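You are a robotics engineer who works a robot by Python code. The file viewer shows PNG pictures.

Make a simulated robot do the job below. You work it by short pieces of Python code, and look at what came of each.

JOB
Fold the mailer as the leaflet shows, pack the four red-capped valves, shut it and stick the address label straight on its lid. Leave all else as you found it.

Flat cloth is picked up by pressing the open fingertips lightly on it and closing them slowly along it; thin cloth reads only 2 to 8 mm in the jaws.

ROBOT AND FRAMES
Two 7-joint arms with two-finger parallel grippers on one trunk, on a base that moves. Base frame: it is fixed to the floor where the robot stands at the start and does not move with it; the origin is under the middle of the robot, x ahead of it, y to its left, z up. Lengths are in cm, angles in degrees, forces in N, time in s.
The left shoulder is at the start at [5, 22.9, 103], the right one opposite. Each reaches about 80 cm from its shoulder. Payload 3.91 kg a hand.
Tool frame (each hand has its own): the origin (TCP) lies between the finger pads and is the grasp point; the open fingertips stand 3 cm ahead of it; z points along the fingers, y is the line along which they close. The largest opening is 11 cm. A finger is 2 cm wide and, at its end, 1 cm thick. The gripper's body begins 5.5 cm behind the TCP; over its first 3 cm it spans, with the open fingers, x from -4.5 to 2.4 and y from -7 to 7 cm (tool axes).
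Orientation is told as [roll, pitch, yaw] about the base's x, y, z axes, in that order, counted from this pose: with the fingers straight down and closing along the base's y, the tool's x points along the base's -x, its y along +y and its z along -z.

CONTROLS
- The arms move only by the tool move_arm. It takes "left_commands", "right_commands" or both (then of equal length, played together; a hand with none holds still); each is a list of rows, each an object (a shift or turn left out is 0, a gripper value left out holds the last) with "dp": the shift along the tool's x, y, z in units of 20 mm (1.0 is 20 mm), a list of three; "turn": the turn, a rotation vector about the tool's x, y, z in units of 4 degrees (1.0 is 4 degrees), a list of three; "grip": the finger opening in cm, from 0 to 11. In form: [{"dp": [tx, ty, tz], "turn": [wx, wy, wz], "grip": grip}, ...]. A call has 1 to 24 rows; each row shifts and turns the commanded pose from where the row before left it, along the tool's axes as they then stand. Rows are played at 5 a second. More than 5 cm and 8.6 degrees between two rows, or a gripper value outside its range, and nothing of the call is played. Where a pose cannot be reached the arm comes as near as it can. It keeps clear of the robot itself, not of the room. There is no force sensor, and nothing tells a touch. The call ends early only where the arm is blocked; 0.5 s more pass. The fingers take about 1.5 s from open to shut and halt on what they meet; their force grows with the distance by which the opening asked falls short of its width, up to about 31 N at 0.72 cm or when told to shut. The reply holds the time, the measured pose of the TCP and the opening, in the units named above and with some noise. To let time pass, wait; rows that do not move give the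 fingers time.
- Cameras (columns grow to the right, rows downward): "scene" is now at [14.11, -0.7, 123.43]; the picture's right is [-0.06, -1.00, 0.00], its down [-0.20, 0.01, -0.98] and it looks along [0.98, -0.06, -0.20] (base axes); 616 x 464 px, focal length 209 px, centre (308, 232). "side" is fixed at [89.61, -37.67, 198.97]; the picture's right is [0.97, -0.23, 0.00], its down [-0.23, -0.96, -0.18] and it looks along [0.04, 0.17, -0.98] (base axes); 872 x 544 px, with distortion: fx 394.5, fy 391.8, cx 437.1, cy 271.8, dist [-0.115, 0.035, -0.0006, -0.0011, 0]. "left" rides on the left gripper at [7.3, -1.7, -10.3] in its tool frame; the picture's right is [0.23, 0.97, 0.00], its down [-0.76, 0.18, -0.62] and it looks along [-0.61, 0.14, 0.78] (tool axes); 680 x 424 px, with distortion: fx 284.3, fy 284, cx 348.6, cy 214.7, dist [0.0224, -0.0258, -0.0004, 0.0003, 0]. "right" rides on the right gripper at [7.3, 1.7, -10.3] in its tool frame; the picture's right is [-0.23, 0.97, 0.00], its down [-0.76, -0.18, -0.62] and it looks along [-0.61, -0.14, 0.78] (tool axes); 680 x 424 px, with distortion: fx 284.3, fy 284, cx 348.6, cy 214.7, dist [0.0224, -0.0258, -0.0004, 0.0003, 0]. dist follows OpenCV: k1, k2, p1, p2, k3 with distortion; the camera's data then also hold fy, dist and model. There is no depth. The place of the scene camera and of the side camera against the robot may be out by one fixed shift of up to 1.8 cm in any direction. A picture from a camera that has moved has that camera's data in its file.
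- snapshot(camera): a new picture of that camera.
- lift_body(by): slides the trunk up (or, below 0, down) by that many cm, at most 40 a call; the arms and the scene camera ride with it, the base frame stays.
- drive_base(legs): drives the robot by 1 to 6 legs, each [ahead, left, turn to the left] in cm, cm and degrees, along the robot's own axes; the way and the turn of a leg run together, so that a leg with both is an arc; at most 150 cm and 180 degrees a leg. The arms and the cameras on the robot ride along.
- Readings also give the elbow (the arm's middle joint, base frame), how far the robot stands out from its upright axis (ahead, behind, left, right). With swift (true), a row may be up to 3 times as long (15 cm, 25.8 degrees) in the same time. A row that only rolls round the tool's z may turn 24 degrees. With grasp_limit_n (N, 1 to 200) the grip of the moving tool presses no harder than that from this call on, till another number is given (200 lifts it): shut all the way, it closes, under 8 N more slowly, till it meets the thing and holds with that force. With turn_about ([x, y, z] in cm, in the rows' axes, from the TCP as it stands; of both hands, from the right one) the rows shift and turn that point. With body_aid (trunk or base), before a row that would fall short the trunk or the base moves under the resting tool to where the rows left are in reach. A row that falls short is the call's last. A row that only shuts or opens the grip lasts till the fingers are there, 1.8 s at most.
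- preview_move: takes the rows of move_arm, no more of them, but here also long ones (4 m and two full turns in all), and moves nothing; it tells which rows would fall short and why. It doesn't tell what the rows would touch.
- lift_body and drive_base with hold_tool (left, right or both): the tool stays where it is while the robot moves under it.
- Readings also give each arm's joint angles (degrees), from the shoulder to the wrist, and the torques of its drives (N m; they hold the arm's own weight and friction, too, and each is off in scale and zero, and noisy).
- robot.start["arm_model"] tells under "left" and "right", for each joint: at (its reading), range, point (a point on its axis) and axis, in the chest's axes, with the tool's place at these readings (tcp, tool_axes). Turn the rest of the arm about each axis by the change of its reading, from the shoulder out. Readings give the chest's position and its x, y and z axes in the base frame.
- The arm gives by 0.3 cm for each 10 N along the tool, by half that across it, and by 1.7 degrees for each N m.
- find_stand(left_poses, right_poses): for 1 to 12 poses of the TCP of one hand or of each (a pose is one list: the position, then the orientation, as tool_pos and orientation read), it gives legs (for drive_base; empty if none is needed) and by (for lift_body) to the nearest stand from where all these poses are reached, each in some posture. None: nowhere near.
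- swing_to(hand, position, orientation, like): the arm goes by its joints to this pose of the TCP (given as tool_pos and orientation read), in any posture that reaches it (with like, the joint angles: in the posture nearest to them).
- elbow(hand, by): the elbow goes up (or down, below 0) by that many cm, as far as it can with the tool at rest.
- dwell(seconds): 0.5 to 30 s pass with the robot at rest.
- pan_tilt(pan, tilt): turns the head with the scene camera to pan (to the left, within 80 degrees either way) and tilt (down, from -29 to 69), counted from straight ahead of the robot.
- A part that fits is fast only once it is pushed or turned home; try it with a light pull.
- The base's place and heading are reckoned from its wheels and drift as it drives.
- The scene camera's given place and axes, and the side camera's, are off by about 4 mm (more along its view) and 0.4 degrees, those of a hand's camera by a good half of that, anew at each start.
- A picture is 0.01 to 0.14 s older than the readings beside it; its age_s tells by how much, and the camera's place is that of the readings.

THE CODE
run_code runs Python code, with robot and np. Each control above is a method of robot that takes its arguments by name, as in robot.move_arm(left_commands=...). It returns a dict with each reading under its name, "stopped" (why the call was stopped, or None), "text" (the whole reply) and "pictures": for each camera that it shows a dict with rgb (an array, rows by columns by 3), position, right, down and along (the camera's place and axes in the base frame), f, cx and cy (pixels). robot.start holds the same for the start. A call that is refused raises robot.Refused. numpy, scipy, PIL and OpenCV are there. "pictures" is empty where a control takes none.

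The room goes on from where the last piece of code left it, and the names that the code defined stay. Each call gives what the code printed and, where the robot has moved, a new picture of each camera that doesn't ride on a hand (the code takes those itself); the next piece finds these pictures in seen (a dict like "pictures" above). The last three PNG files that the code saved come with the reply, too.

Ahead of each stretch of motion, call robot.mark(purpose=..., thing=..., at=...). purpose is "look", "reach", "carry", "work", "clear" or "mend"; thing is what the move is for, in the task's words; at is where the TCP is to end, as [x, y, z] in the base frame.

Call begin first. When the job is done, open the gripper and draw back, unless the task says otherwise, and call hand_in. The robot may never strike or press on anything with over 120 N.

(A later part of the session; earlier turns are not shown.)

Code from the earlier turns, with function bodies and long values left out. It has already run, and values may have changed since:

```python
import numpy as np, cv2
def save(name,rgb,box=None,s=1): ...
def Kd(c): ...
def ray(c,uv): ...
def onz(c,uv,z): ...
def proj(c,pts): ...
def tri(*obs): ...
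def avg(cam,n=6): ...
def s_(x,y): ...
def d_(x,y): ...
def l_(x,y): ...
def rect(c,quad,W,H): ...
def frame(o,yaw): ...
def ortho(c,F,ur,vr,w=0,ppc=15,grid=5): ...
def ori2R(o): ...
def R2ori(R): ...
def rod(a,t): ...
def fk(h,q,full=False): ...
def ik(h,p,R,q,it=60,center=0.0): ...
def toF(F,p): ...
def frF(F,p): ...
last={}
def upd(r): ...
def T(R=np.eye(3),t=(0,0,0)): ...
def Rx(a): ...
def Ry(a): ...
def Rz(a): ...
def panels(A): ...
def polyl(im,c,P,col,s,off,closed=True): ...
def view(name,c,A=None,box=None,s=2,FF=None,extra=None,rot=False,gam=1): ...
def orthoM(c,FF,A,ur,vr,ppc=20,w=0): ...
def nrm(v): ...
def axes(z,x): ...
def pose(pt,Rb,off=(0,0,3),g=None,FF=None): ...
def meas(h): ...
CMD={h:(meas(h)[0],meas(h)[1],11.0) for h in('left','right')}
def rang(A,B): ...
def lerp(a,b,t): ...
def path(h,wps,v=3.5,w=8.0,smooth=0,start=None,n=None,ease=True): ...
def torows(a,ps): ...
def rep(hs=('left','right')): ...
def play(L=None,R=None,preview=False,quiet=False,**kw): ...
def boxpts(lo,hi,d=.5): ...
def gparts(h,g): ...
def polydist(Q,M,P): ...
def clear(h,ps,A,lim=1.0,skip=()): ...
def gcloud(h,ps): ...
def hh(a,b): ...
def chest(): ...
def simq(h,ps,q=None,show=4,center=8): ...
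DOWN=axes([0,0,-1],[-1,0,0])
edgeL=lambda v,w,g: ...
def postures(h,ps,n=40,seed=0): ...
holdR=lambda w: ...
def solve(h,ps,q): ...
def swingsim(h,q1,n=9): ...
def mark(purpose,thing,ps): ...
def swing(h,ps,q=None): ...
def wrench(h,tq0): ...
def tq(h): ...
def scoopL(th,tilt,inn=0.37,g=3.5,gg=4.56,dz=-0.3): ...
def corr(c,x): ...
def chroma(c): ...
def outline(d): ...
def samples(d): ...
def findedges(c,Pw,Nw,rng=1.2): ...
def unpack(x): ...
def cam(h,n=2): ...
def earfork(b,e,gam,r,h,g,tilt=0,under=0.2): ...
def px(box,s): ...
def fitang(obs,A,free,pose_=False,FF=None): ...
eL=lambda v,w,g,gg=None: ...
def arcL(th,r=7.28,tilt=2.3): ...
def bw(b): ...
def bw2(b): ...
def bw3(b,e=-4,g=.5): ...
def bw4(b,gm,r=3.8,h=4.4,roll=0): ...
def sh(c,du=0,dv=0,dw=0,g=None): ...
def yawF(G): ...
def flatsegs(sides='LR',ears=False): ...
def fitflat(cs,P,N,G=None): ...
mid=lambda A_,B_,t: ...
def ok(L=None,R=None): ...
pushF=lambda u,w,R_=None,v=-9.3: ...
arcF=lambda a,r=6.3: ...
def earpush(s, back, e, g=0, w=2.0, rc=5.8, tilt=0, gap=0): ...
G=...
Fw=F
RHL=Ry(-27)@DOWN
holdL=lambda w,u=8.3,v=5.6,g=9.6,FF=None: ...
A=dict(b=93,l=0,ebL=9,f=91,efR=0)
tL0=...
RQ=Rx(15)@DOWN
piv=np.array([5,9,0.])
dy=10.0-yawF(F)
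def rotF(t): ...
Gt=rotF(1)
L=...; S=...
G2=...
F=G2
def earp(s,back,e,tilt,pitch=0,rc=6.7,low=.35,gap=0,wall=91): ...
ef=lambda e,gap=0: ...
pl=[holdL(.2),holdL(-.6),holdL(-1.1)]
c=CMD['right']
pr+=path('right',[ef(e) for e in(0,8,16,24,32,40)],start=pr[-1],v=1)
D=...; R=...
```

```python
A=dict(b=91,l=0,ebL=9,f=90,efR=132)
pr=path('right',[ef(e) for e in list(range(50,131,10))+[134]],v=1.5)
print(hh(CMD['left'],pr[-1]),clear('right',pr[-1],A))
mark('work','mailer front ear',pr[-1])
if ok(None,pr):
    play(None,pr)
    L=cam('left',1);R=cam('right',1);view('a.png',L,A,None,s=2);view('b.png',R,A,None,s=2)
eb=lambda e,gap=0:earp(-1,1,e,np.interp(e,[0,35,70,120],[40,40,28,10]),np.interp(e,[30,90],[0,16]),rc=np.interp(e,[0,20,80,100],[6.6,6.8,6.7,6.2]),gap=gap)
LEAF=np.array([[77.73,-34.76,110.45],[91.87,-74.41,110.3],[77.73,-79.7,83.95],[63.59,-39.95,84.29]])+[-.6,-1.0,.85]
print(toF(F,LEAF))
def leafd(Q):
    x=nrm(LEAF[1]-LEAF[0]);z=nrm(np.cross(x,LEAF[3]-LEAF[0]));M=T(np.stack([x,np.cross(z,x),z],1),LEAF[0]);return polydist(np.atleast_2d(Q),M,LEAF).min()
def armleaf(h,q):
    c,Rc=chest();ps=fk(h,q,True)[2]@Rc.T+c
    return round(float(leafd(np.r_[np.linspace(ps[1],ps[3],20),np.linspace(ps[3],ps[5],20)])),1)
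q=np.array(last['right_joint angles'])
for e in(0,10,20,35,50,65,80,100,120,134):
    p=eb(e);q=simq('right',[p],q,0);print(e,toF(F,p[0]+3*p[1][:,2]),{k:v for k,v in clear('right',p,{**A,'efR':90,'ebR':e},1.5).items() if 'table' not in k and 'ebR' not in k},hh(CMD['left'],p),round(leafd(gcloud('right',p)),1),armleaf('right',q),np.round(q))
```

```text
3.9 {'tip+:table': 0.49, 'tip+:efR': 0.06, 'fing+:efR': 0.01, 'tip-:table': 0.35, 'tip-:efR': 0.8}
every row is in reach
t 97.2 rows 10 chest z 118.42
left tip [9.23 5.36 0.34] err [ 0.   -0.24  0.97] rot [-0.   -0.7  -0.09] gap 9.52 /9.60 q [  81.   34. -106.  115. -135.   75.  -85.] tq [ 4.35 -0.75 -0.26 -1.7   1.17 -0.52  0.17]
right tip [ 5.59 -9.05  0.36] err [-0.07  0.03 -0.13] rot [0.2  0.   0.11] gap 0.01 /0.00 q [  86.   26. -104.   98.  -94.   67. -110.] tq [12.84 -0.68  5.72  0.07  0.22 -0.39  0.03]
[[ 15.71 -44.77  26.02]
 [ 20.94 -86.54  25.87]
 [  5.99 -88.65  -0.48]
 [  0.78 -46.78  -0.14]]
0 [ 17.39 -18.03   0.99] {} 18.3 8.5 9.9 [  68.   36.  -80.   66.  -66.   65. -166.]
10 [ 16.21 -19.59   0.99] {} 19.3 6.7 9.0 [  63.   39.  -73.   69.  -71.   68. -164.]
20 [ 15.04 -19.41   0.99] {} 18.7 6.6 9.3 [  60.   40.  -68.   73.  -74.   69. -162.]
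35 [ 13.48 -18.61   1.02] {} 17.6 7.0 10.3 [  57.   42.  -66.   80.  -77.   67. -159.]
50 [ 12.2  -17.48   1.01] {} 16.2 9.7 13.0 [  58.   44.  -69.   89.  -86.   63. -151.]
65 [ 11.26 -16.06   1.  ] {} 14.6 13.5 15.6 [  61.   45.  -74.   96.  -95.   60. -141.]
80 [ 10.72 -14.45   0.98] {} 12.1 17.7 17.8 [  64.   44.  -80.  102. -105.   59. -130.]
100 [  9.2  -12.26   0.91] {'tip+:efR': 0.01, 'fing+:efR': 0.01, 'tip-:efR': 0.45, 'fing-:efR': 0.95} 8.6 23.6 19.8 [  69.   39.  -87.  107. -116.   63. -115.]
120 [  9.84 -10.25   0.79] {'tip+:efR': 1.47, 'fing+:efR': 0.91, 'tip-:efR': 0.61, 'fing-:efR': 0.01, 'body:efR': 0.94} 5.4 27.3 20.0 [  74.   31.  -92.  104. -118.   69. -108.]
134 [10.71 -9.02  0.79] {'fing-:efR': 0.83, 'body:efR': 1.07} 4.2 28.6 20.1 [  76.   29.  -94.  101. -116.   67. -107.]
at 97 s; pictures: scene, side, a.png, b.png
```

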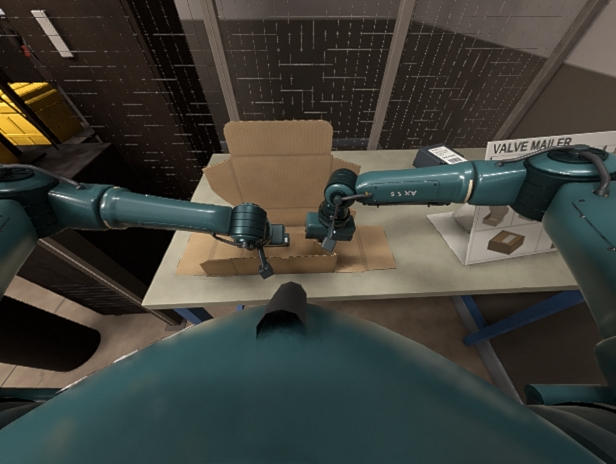

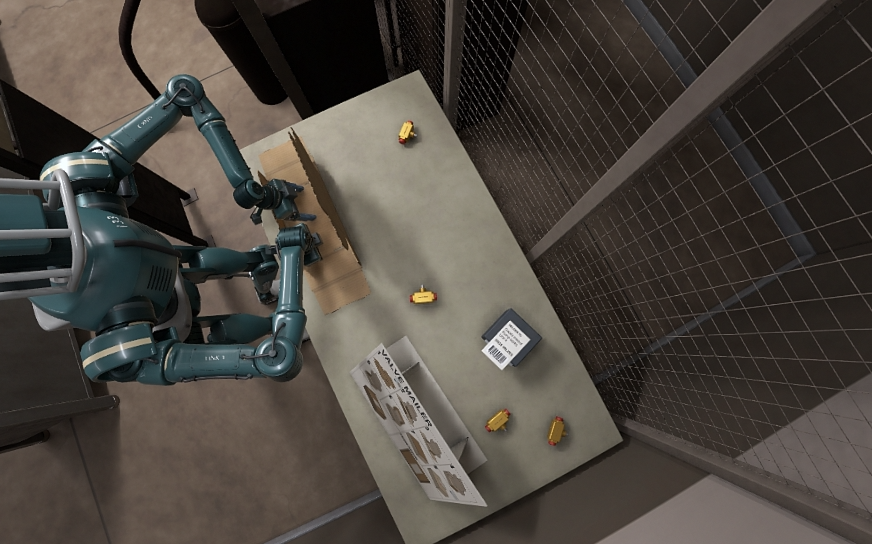

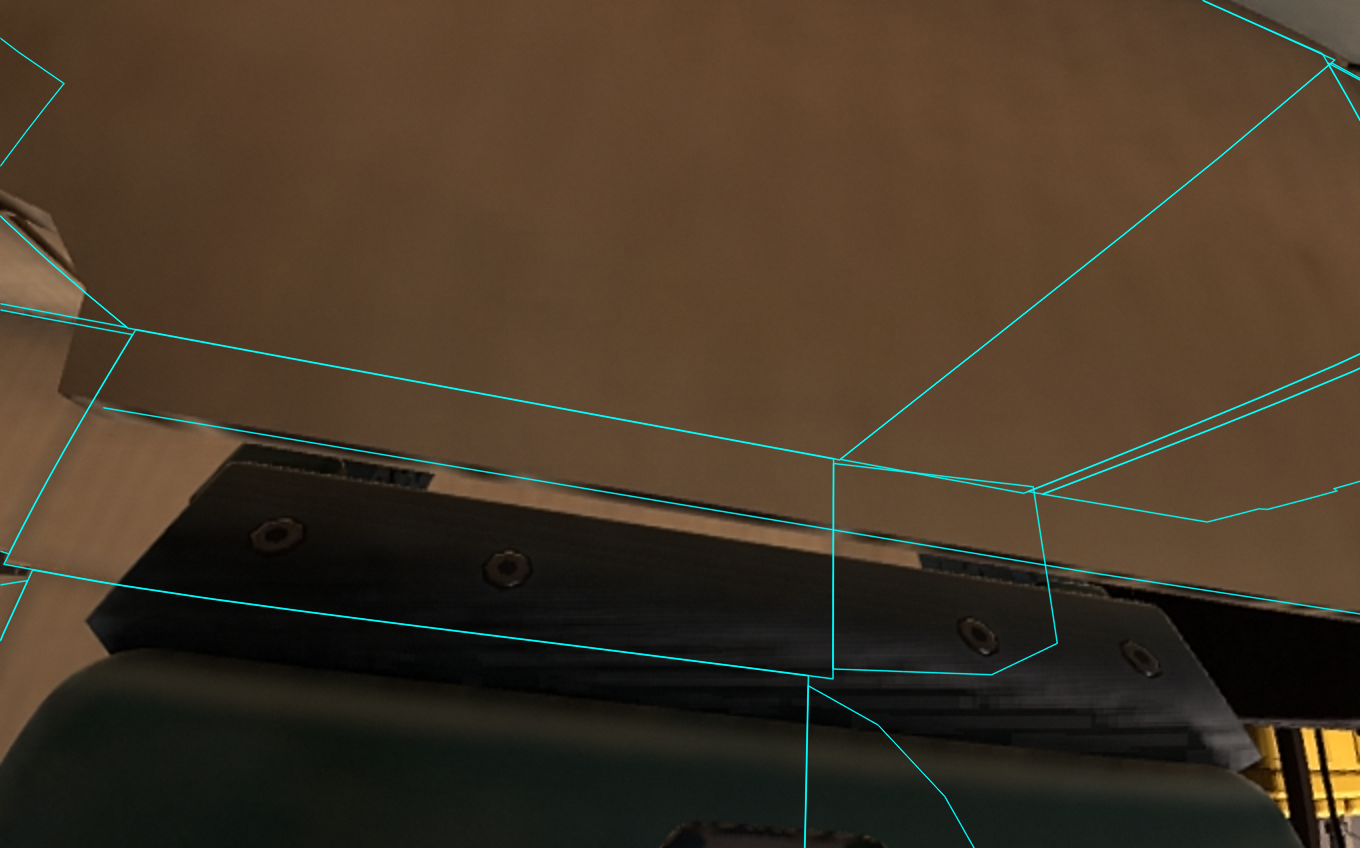

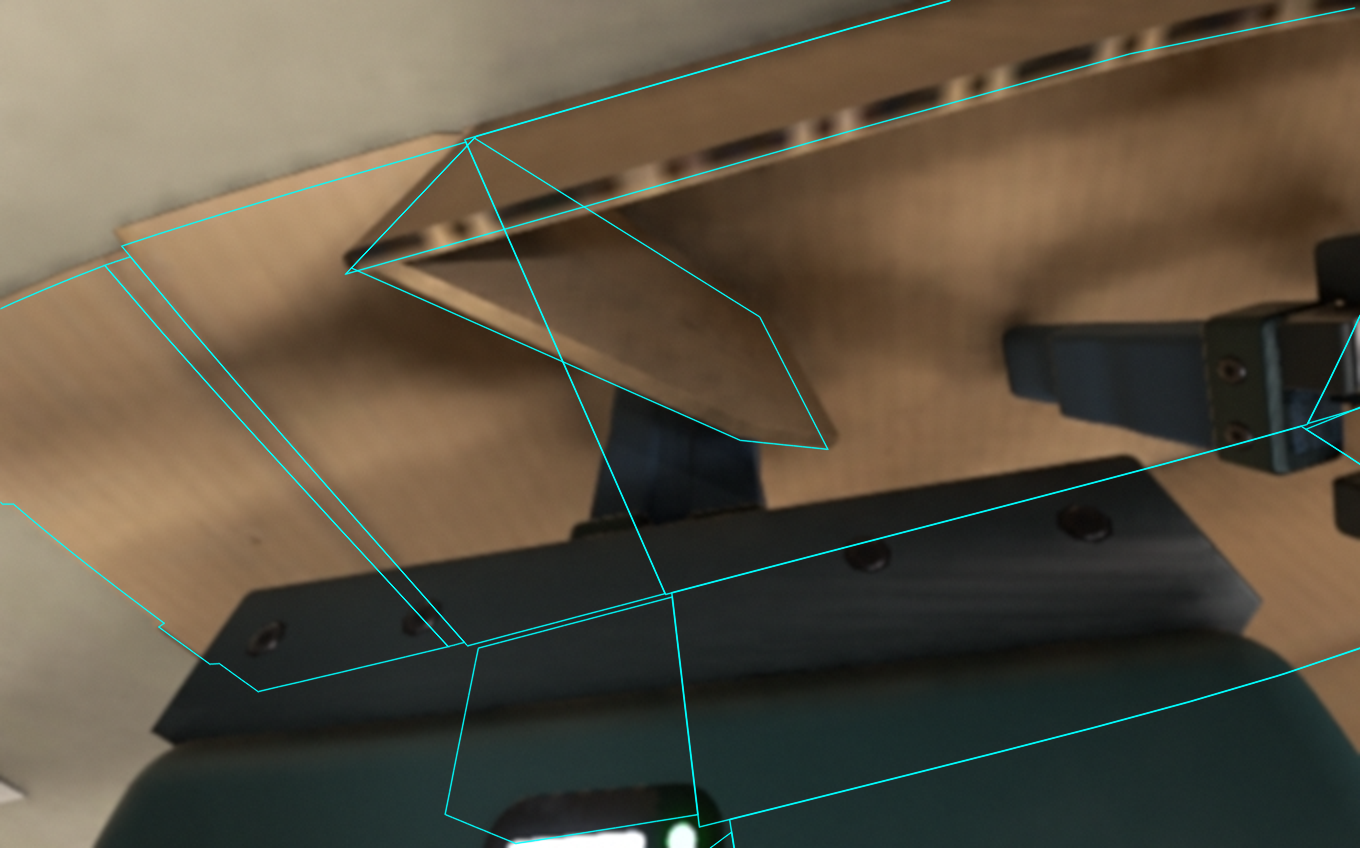

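```python
def earp(s,back,e,tilt,pitch=0,rc=6.7,low=.35,gap=0,wall=91,roll=0):
    h='left' if s>0 else 'right';n=('eb' if back else 'ef')+('L' if s>0 else 'R')
    M,P=panels({n:e,('b' if back else 'f'):wall})[n];Rb=Ry(-pitch)@Rx(-s*tilt)@DOWN@Rz(-s*roll)
    gp=gparts(h,0.);Q=np.concatenate([gp[k] for k in('tip+','tip-','fing+','fing-')])@Rb.T
    tips=np.array([[x,y,3] for x in(-1,1) for y in(-1,1)])@Rb.T
    nz=M[:3,2];dr=s*M[:3,1];wt=np.exp((tips@nz-(tips@nz).max())/.3);lead=(tips*wt[:,None]).sum(0)/wt.sum()
    t=M[:3,3]+dr*rc-lead;t[2]=low-tips[:,2].min()
    q=(Q+t-M[:3,3])@M[:3,:3];ins=(np.abs(q[:,0])<7.3)&(s*q[:,1]<7.7)&(s*q[:,1]>0)
    t=t-nz*np.array([1,1,0])*(q[ins,2].max()+.18+gap)
    return pose(t,Rb,(0,0,0),0.)
def ebS(s,e,gap=0): return earp(s,1,e,np.interp(e,[0,35,70,110],[38,38,26,10]),np.interp(e,[30,80],[0,9]),rc=np.interp(e,[0,20,45,75,90,110,134],[6.5,6.7,6.5,5.6,5.0,5.2,6.0]),gap=gap,roll=np.interp(e,[0,60],[12,0]))
eb=lambda e,gap=0:ebS(-1,e,gap)
A=dict(b=91,l=0,ebL=9,f=90,efR=90)
q=np.array(last['right_joint angles'])
for e in(0,10,20,35,50,65,80,90,100,110,120,134):
    p=eb(e);q=simq('right',[p],q,0);print(e,toF(F,p[0]+3*p[1][:,2]),{k:v for k,v in clear('right',p,{**A,'ebR':e},1.5).items() if 'table' not in k and 'ebR' not in k},hh(CMD['left'],p),round(leafd(gcloud('right',p)),1),armleaf('right',q),np.round(q))
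pr=path('right',[ef(112),ef(88),pose([9,-19,1.5],Rx(25)@DOWN,g=0.),sh(eb(0),-3,-4.8,.8),sh(eb(0),1.6,-4.5,.8),eb(0,.7)],smooth=1,v=2.5)
for p in pr: print(toF(F,p[0]+3*p[1][:,2]),{k:v for k,v in clear('right',p,A,1).items() if 'table' not in k},round(leafd(gcloud('right',p)),1))
ok(None,pr)
```

```text
0 [ 17.58 -18.38   1.08] {} 18.6 8.6 10.1 [  70.   36.  -83.   66.  -66.   65. -153.]
10 [ 16.28 -18.75   1.06] {} 18.4 7.9 10.0 [  66.   38.  -77.   70.  -70.   66. -152.]
20 [ 15.08 -19.     1.05] {} 18.3 7.4 10.0 [  63.   40.  -74.   74.  -73.   67. -152.]
35 [ 13.55 -18.45   1.  ] {} 17.4 7.7 10.8 [  60.   42.  -71.   80.  -76.   66. -152.]
50 [ 12.46 -17.28   0.94] {} 16.0 10.5 13.2 [  62.   43.  -73.   87.  -85.   64. -147.]
65 [ 11.9  -15.77   0.92] {} 14.1 14.1 15.5 [  65.   42.  -78.   92.  -92.   62. -140.]
80 [ 11.52 -14.32   0.88] {'body:wR': 1.45} 11.6 18.1 17.4 [  68.   40.  -83.   96. -100.   62. -130.]
90 [ 11.27 -13.33   0.81] {} 9.9 20.7 18.3 [  71.   37.  -87.   97. -103.   64. -125.]
100 [ 10.68 -12.55   0.75] {'fing+:efR': 1.17} 8.4 23.3 19.1 [  74.   35.  -90.   98. -105.   66. -119.]
110 [ 10.47 -11.64   0.68] {'tip+:efR': 1.32, 'fing+:efR': 0.93, 'tip-:efR': 1.32, 'fing-:efR': 1.02} 6.8 26.0 19.7 [  77.   31.  -93.   97. -106.   69. -115.]
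120 [ 10.42 -10.61   0.68] {'fing+:efR': 1.08, 'tip-:efR': 1.3, 'fing-:efR': 0.91} 5.8 27.0 19.9 [  78.   29.  -94.   97. -106.   68. -114.]
134 [10.81 -9.16  0.68] {'fing-:efR': 1.36} 4.3 28.3 20.1 [  79.   27.  -95.   95. -106.   68. -113.]
[  6.22 -10.19   0.5 ] {'fing+:efR': 0.97, 'tip-:efR': 0.56, 'fing-:efR': 0.01} 27.7
[  6.54 -12.3    0.55] {'tip+:efR': 0.02, 'fing+:efR': 0.04, 'tip-:efR': 0.1, 'fing-:efR': 0.71} 24.5
[  6.86 -14.36   0.74] {} 20.8
[  7.7  -16.32   1.04] {} 17.1
[  8.78 -18.16   1.33] {} 13.5
[ 10.19 -19.81   1.55] {} 10.0
[ 11.9  -21.18   1.68] {} 6.9
[ 13.79 -22.37   1.8 ] {} 4.5
[ 15.95 -23.09   1.88] {} 3.6
[ 18.18 -22.76   1.85] {} 4.7
[ 18.75 -20.75   1.5 ] {} 6.8
[ 18.43 -19.17   1.22] {} 8.2
[ 18.28 -18.38   1.08] {'tip-:ebR': 0.88} 8.8
every row is in reach
at 97 s; pictures: scene, side
```

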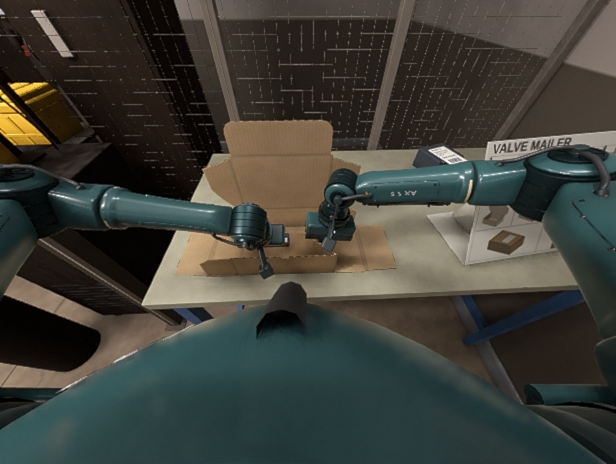

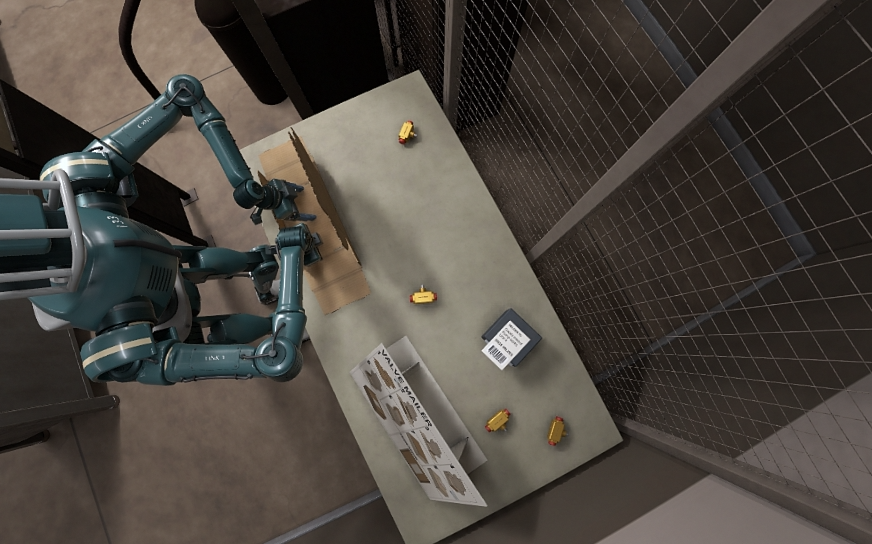

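```python
R26=Rx(26)@DOWN@Rz(10)
pr=path('right',[ef(112),ef(88),pose([9,-19,1.5],Rx(22)@DOWN,g=0.),pose([14.5,-22.6,1.7],R26,g=0.),pose([19.2,-22.4,1.7],R26,g=0.),eb(0,.7)],smooth=1,v=2.5)
print([({k:v for k,v in clear('right',p,A,1).items() if 'table' not in k},round(leafd(gcloud('right',p)),1)) for p in pr[2:]])
mark('reach','mailer back ear',pr[-1])
if ok(None,pr):
    play(None,pr);print(armleaf('right',np.array(last['right_joint angles'])))
    D=cam('side');R=cam('right',1);view('a.png',D,A,(230,110,430,340),s=5);view('b.png',R,A,None,s=2)
```

```text
[({}, np.float64(20.7)), ({}, np.float64(17.3)), ({}, np.float64(14.1)), ({}, np.float64(11.3)), ({}, np.float64(9.1)), ({}, np.float64(7.8)), ({}, np.float64(7.7)), ({}, np.float64(8.4)), ({}, np.float64(8.6)), ({'tip-:ebR': 0.88}, np.float64(8.8))]
every row is in reach
t 100.0 rows 12 chest z 118.58
left tip [9.24 5.36 0.34] err [ 0.01 -0.24  0.97] rot [-0.   -0.7  -0.09] gap 9.52 /9.60 q [  81.   34. -106.  115. -135.   75.  -85.] tq [ 4.34 -1.05 -0.65 -1.45  1.32 -0.53  0.1 ]
right tip [ 18.34 -18.22   1.04] err [ 0.05  0.17 -0.03] rot [-0.13 -0.24  0.12] gap 0.01 /0.00 q [  73.   34.  -88.   63.  -61.   64. -155.] tq [15.28  1.53  4.95  0.82  0.49 -0.2   0.1 ]
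10.1
at 100 s; pictures: scene, side, a.png, b.png
```

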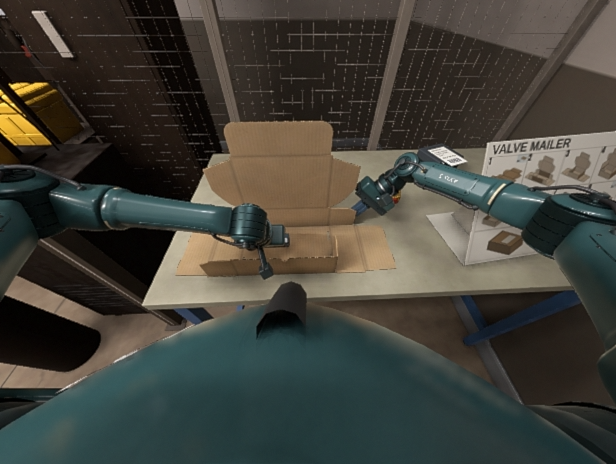

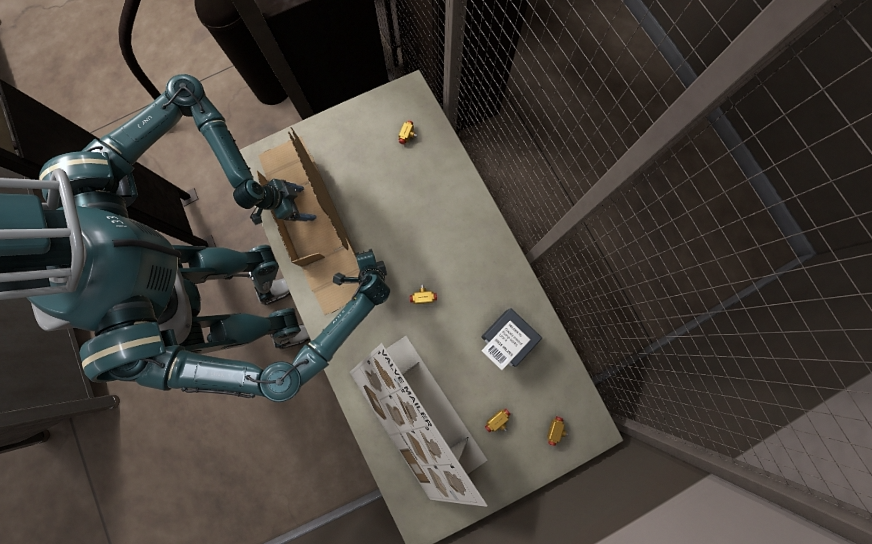

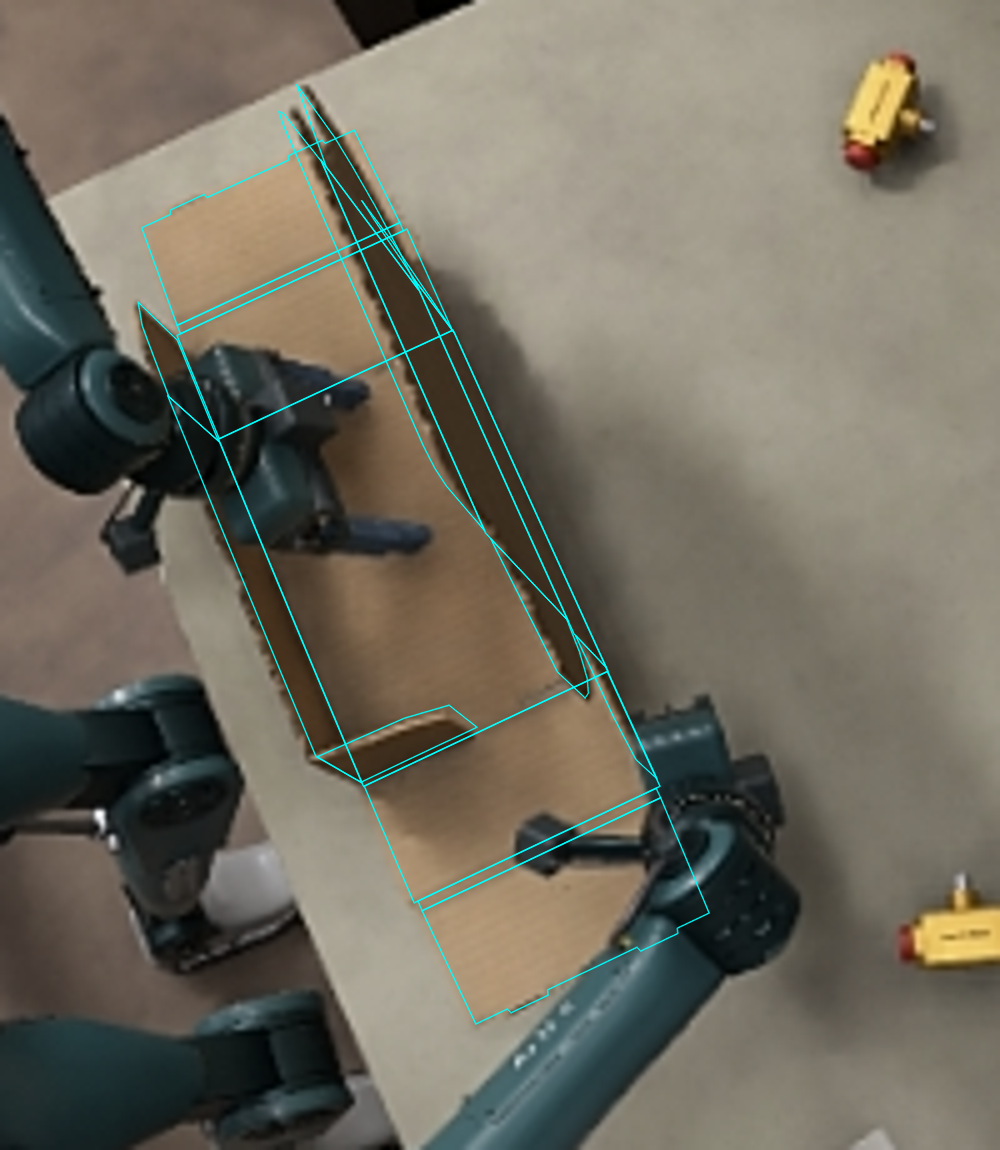

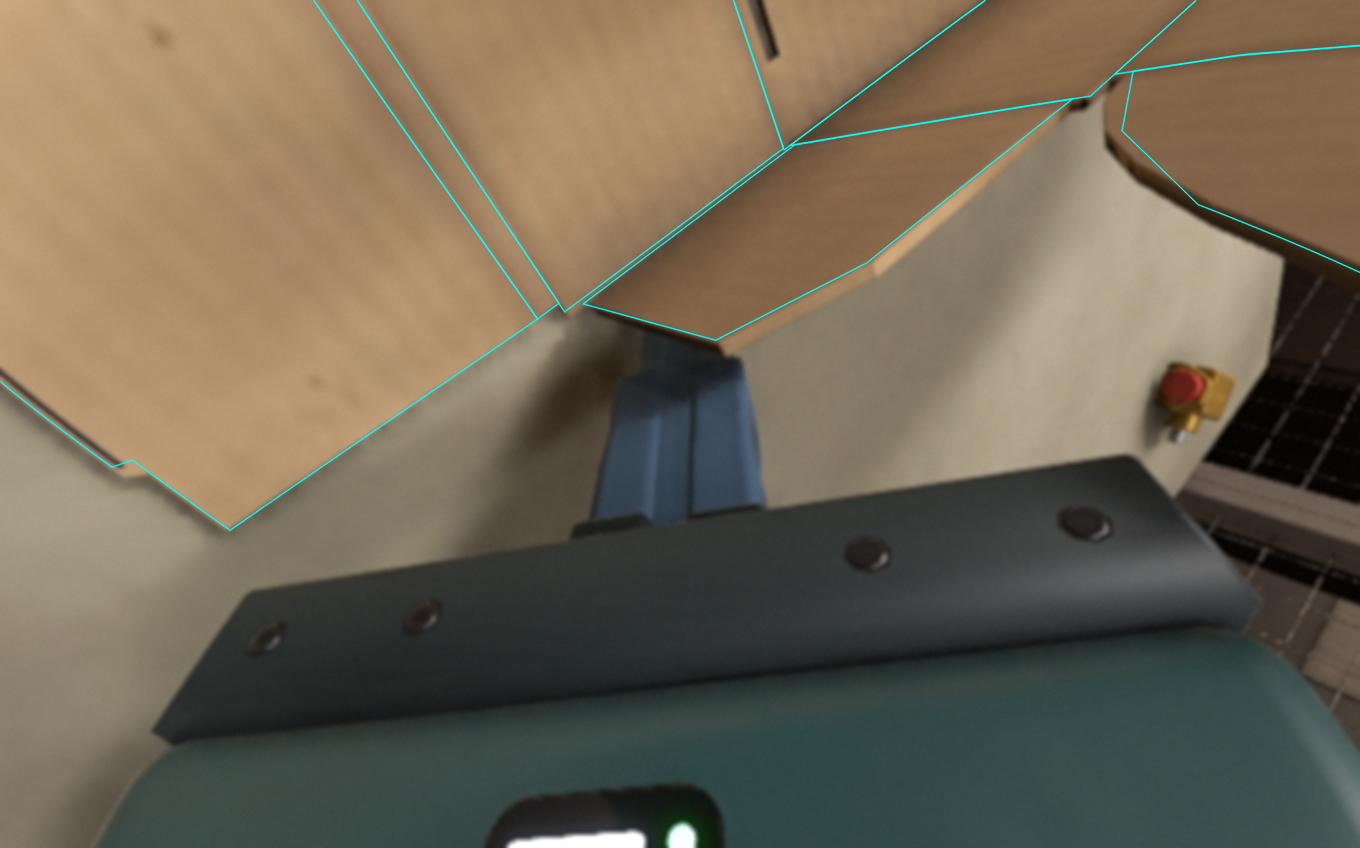

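```python
def perr(h): return np.linalg.norm(meas(h)[0]-CMD[h][0])
A=dict(b=90,l=0,ebL=9,f=89,efR=86)
pr=path('right',[eb(e) for e in(0,8,16,24,32,40)],v=1.0)
mark('work','mailer back ear',eb(136))
play(None,pr)
if perr('right')<.35:
    pr=path('right',[eb(e) for e in list(range(50,131,10))+[136]],v=1.3)
    if ok(None,pr): play(None,pr);A['ebR']=135
D=cam('side');R=cam('right',1);view('a.png',D,A,(230,110,430,340),s=5);view('b.png',R,A,None,s=2)
```

```text
t 102.0 rows 8 chest z 118.58
left tip [9.23 5.35 0.34] err [ 0.01 -0.25  0.97] rot [-0.   -0.7  -0.09] gap 9.52 /9.60 q [  81.   34. -106.  115. -135.   75.  -85.] tq [ 3.91 -0.86 -0.01 -1.25  1.24 -0.65  0.05]
right tip [ 13.25 -18.13   1.1 ] err [ 0.14 -0.01  0.13] rot [ 0.39  0.11 -0.18] gap 0.01 /0.00 q [  72.   44.  -89.   82.  -68.   56. -154.] tq [11.64  0.95  4.65  1.68  0.5   0.03  0.07]
every row is in reach
t 104.5 rows 11 chest z 118.08
left tip [9.23 5.35 0.34] err [ 0.01 -0.25  0.97] rot [-0.   -0.7  -0.09] gap 9.52 /9.60 q [  82.   34. -106.  115. -134.   75.  -85.] tq [ 3.82 -1.15 -0.35 -1.37  1.29 -0.38  0.15]
right tip [11.08 -9.07  0.59] err [ 0.14 -0.07 -0.08] rot [ 0.    0.2  -0.19] gap 0.01 /0.00 q [  86.   25. -104.   94. -100.   62. -112.] tq [13.79 -0.22  6.19  0.12  0.07 -0.5   0.  ]
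at 105 s; pictures: scene, side, a.png, b.png
```

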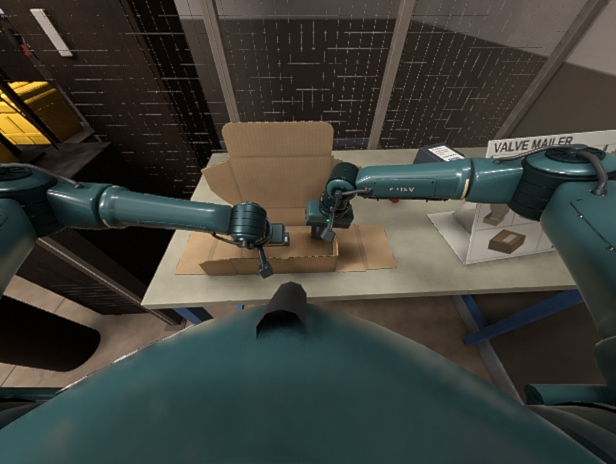

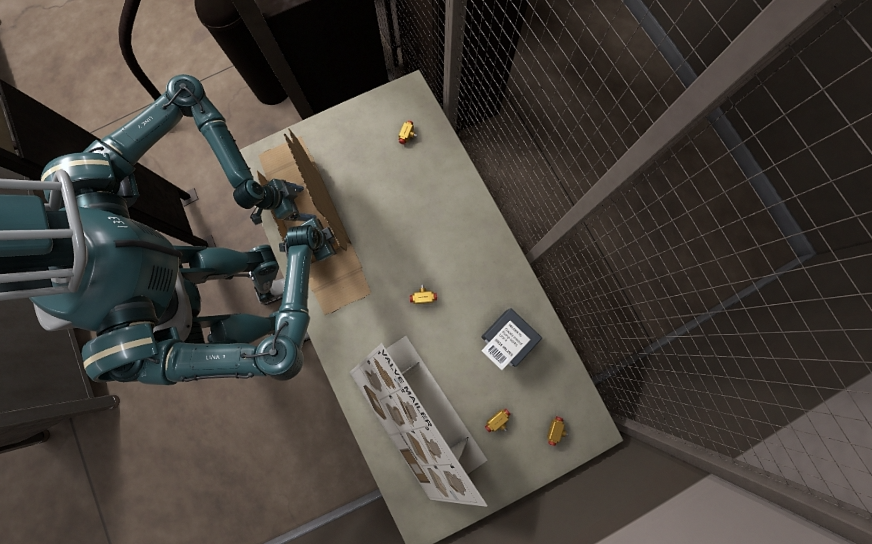

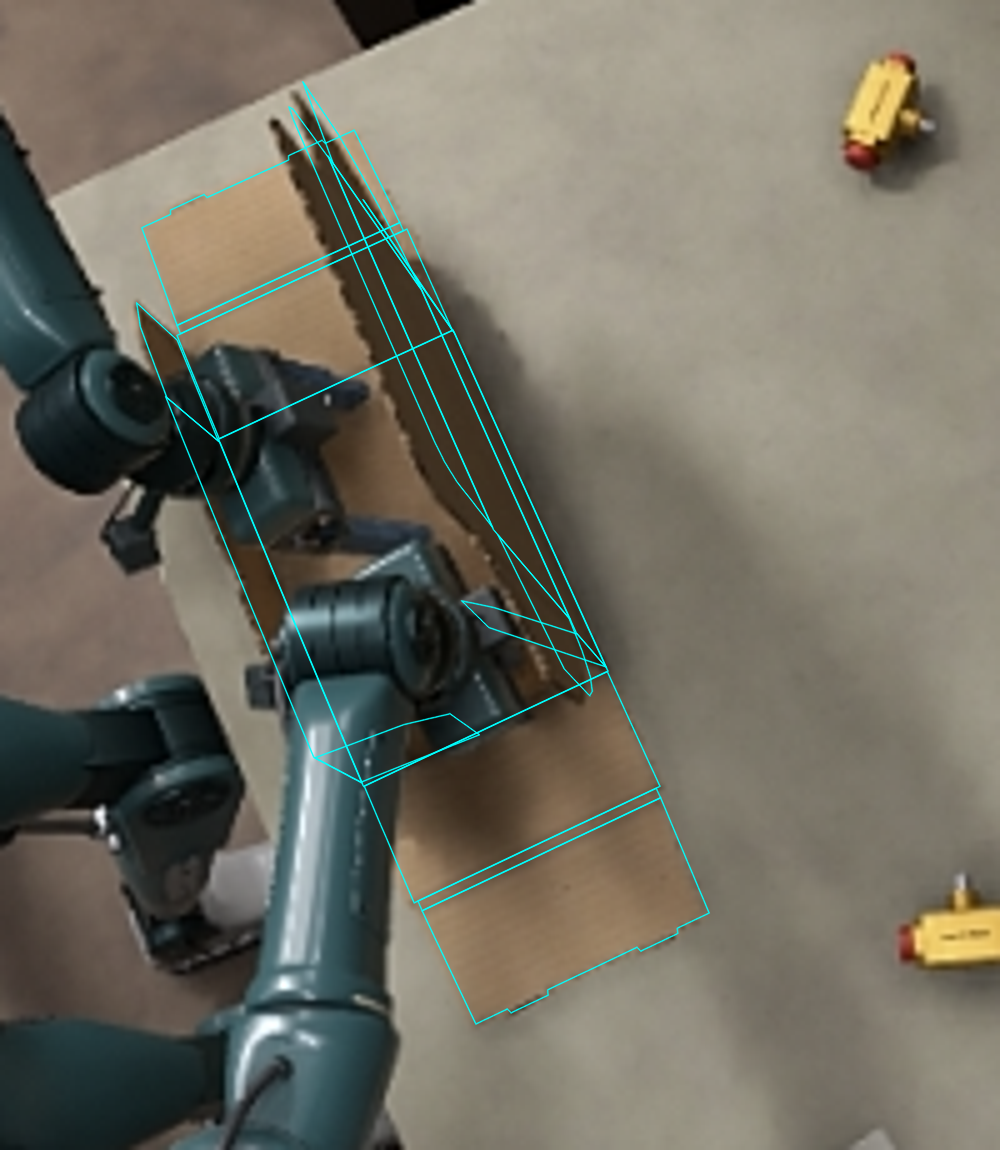

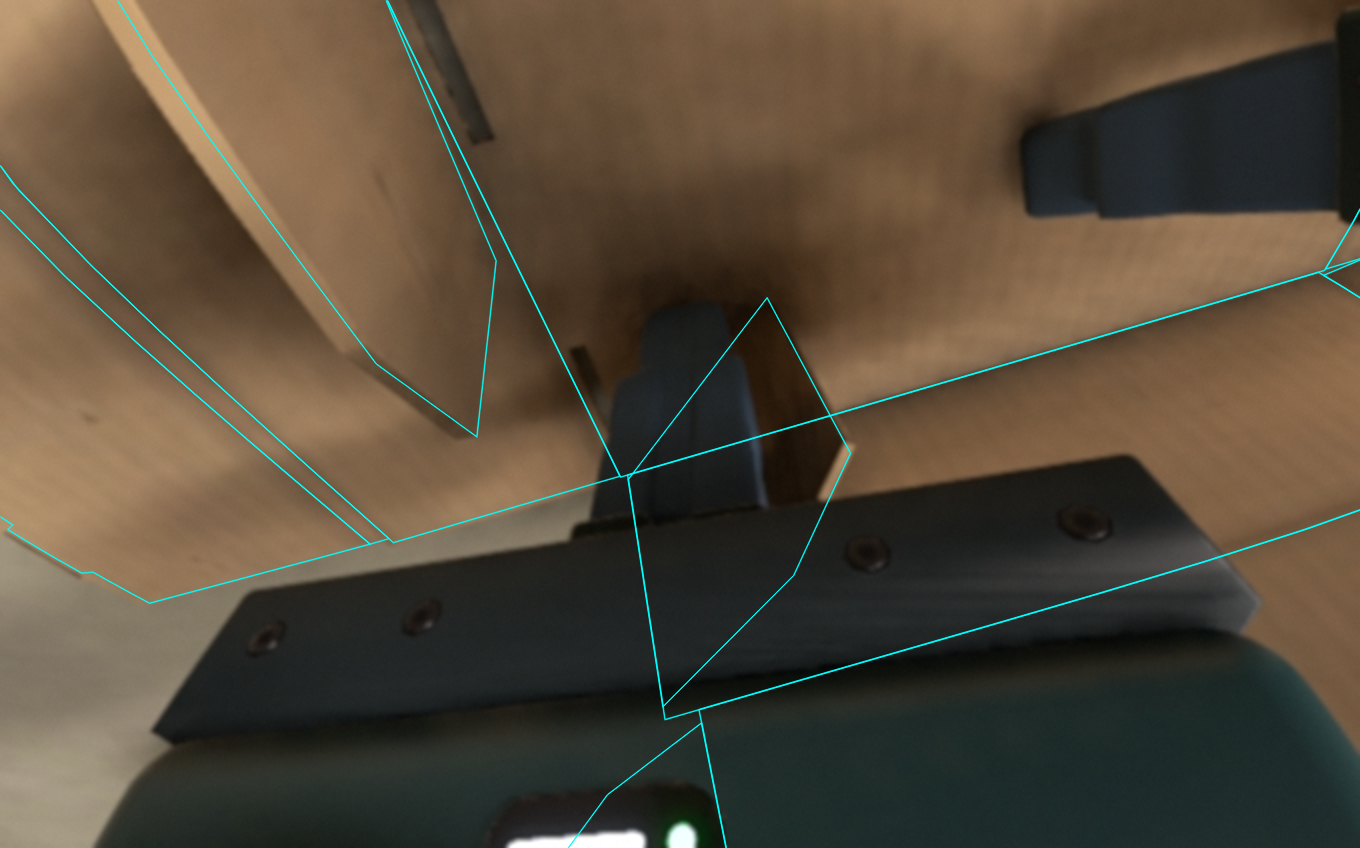

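```python
def edgeP(s,v,w,g,tilt=2.3,u=8.0): return pose([u,s*v,w],Rx(-s*tilt)@DOWN,(0,s*g/2,3),g)
pr=path('right',[eb(112),eb(92),eb(75,.5),edgeP(-1,24,2.2,3,10,9),edgeP(-1,29.3,1.8,7),edgeP(-1,29.2,.3,7)],smooth=1,v=2.5)
A=dict(b=90,l=0,ebL=9,f=89,efR=85,ebR=88)
print([({k:v for k,v in clear('right',p,A,.8).items() if 'table' not in k}) for p in pr[2:]])
mark('reach','mailer side wall',pr[-1])
if ok(None,pr):
    play(None,pr);tR0=tq('right')
    D=cam('side');R=cam('right',1);S=cam('scene');F=fitflat([D,S,R],*flatsegs())
    view('a.png',D,A,(230,110,430,340),s=5);view('b.png',R,A,None,s=2);view('c.png',S,A,(170,100,430,310),s=5)
```

```text
[{}, {}, {}, {}, {}, {}, {}, {}, {}]
every row is in reach
t 107.0 rows 11 chest z 118.82
left tip [9.23 5.35 0.34] err [ 0.01 -0.25  0.97] rot [-0.   -0.7  -0.09] gap 9.52 /9.60 q [  81.   33. -107.  115. -135.   75.  -85.] tq [ 3.85 -0.45 -0.58 -1.12  1.39 -0.62  0.07]
right tip [  7.92 -25.64   0.4 ] err [-0.07  0.06 -0.04] rot [ 0.1   0.2  -0.09] gap 6.99 /7.00 q [  86.   45. -106.   98.  -94.   71. -129.] tq [12.93  0.05  5.35 -0.09  0.03 -0.1   0.  ]
fit [-0.04 -0.05 -0.21] [47, 50, 19] 0.43
at 107 s; pictures: scene, side, a.png, b.png, c.png
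```

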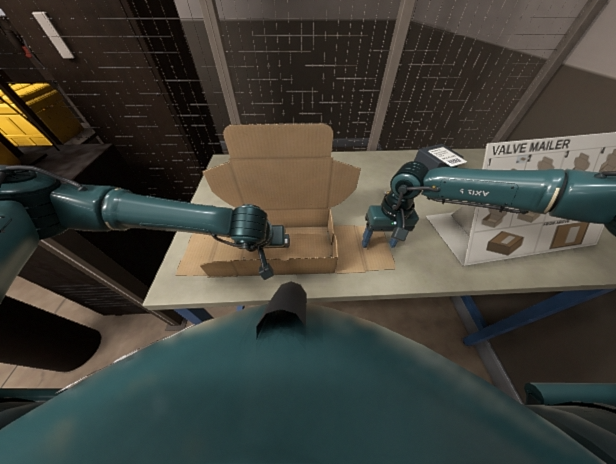

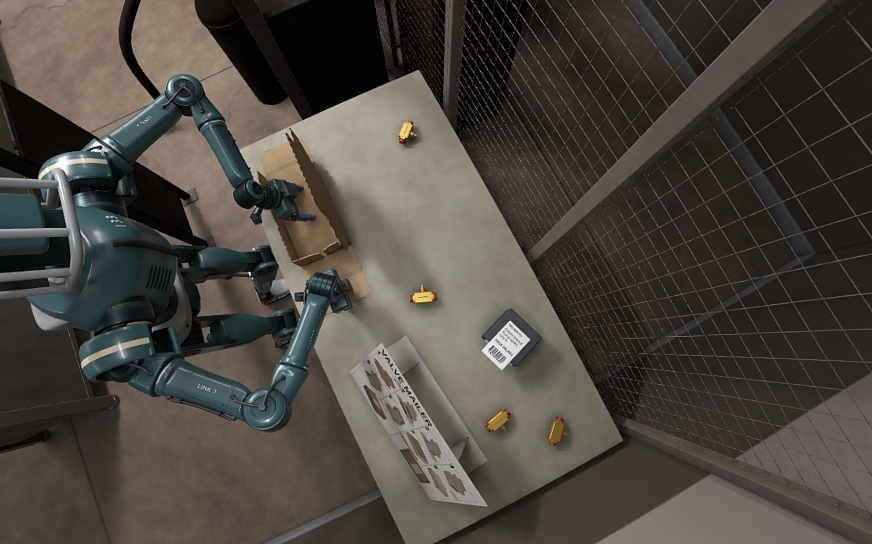

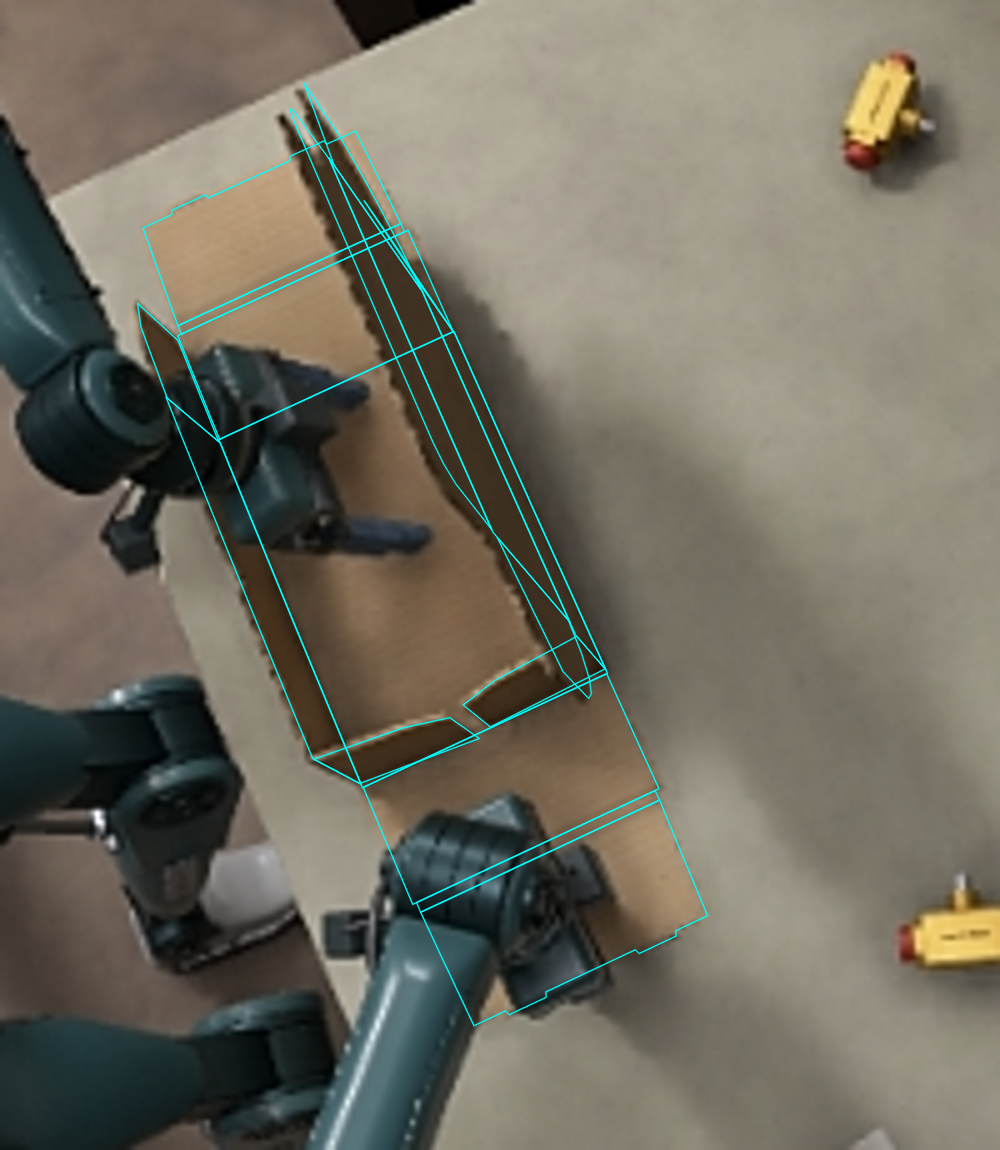

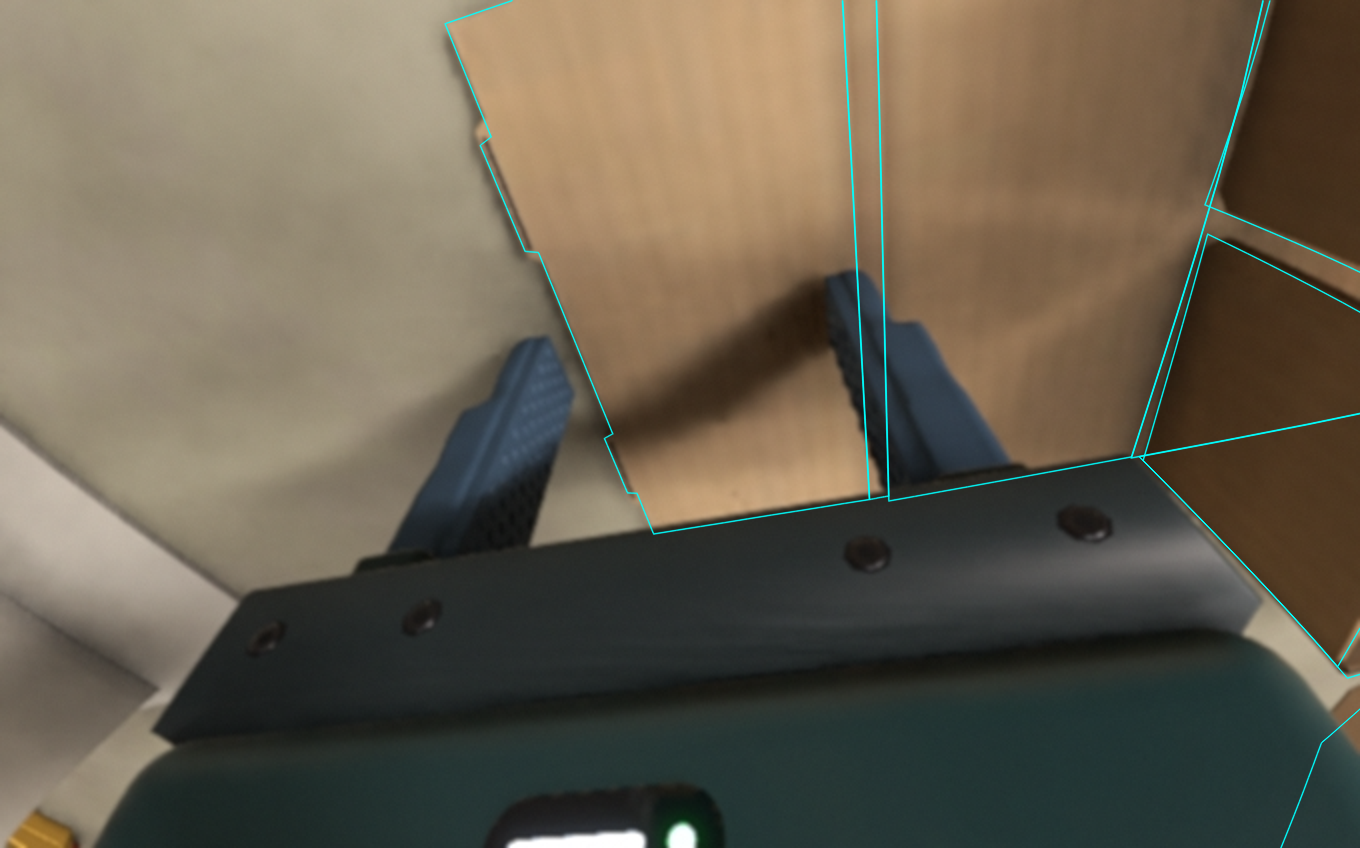

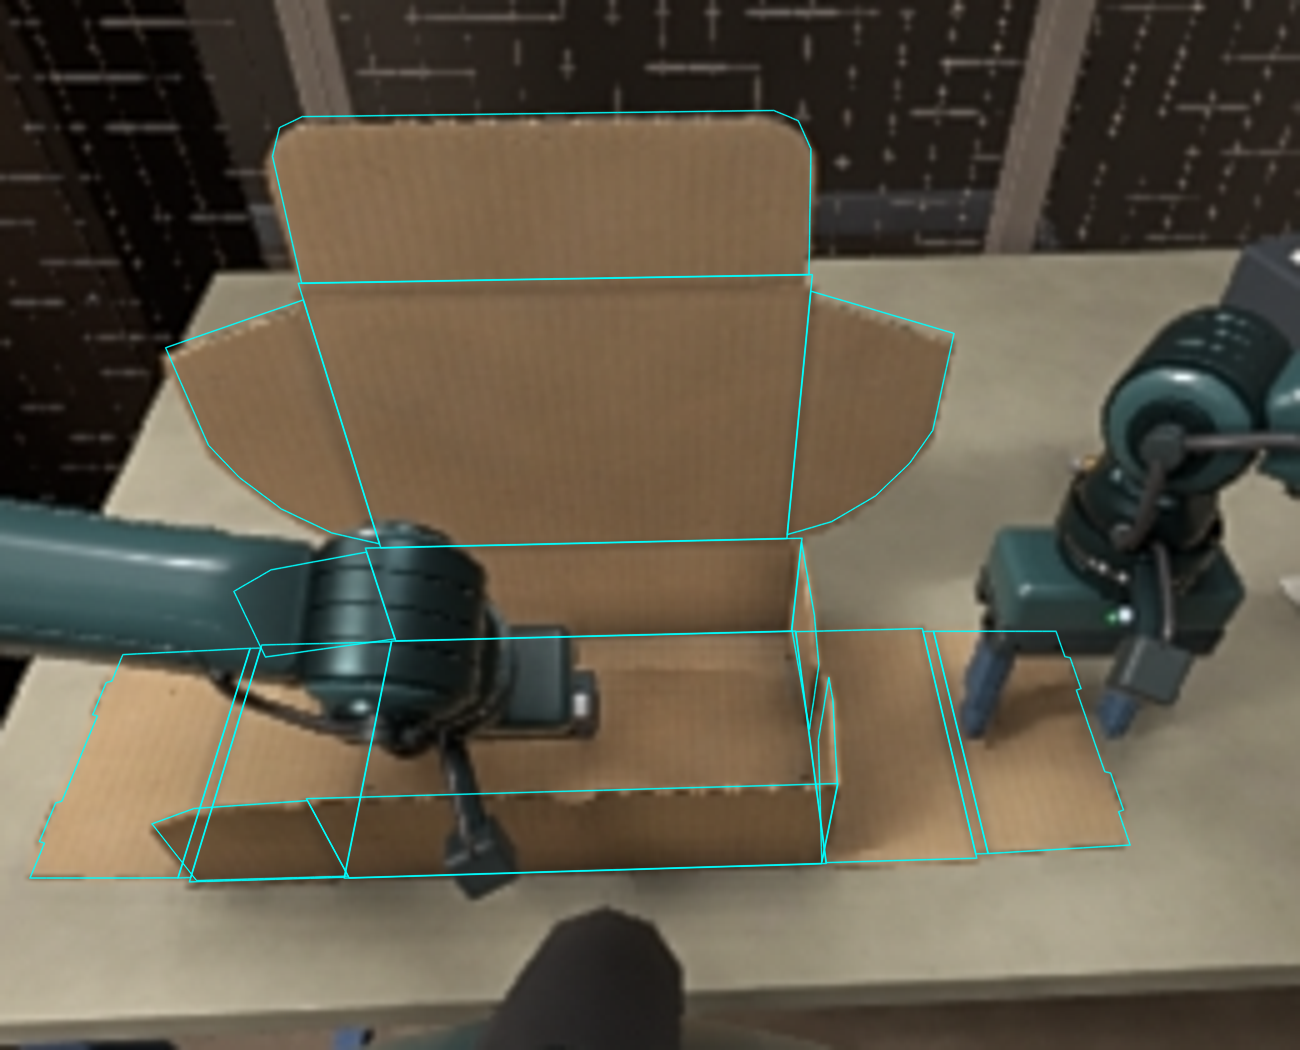

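```python
def padpos(h,s): 
    p,R_,g=meas(h);return toF(F,p+R_@[0,s*g/2,3])
def flaparc(s,th,g,inter=.4,tilt=None,u=8.0):
    a=np.radians(th);r=7.62-inter
    v=20.35+.65*np.cos(a/2)+r*np.cos(a)+.17*np.sin(a)*.5;w=-.09+.65*np.sin(a/2)+r*np.sin(a)-.15*np.cos(a)
    return edgeP(s,v,w,g,2.3-th*.2 if tilt is None else tilt,u)
mark('work','mailer side wall',flaparc(-1,75,5.2))
play(None,[edgeP(-1,29.1,-.1,7),edgeP(-1,29.1,-.33,7)],quiet=True);print(padpos('right',-1),wrench('right',tR0))
c=CMD['right'];play(None,[(c[0],c[1],5.2)],quiet=True);f=wrench('right',tR0);print(padpos('right',-1),f,last['right_finger_gap'])
if f[1]>2.5:
    play(None,[flaparc(-1,t,5.2,np.interp(t,[0,75],[.42,.33])) for t in(1,4,9,15,22,29,36,43,50,57,64,70,75)]);print(wrench('right',tR0))
R=cam('right',1);S=cam('scene');A.update(b=91,aR=37,iR=37)
view('b.png',R,A,None,s=2);view('c.png',S,A,(170,100,430,310),s=5)
```

```text
[  7.85 -29.03  -0.13] [ 1.64  0.15 -5.17]
[  7.98 -28.57  -0.19] [-0.25  5.78 -3.28] 5.41
t 111.6 rows 13 chest z 118.82
left tip [9.25 5.44 0.34] err [ 0.01 -0.24  0.97] rot [ 0.   -0.7   0.01] gap 9.52 /9.60 q [  81.   33. -107.  115. -135.   75.  -85.] tq [ 4.12 -1.01 -1.11 -1.15  1.37 -0.64  0.07]
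right tip [  8.11 -20.12   6.69] err [ 0.12  0.17 -0.04] rot [ 0.1   0.2  -0.08] gap 5.19 /5.20 q [  94.   30. -105.   98.  -93.   88. -114.] tq [13.94  0.57  5.27 -0.54  0.    0.23 -0.02]
[-0.28 -1.3   1.66]
at 112 s; pictures: scene, side, b.png, c.png
```

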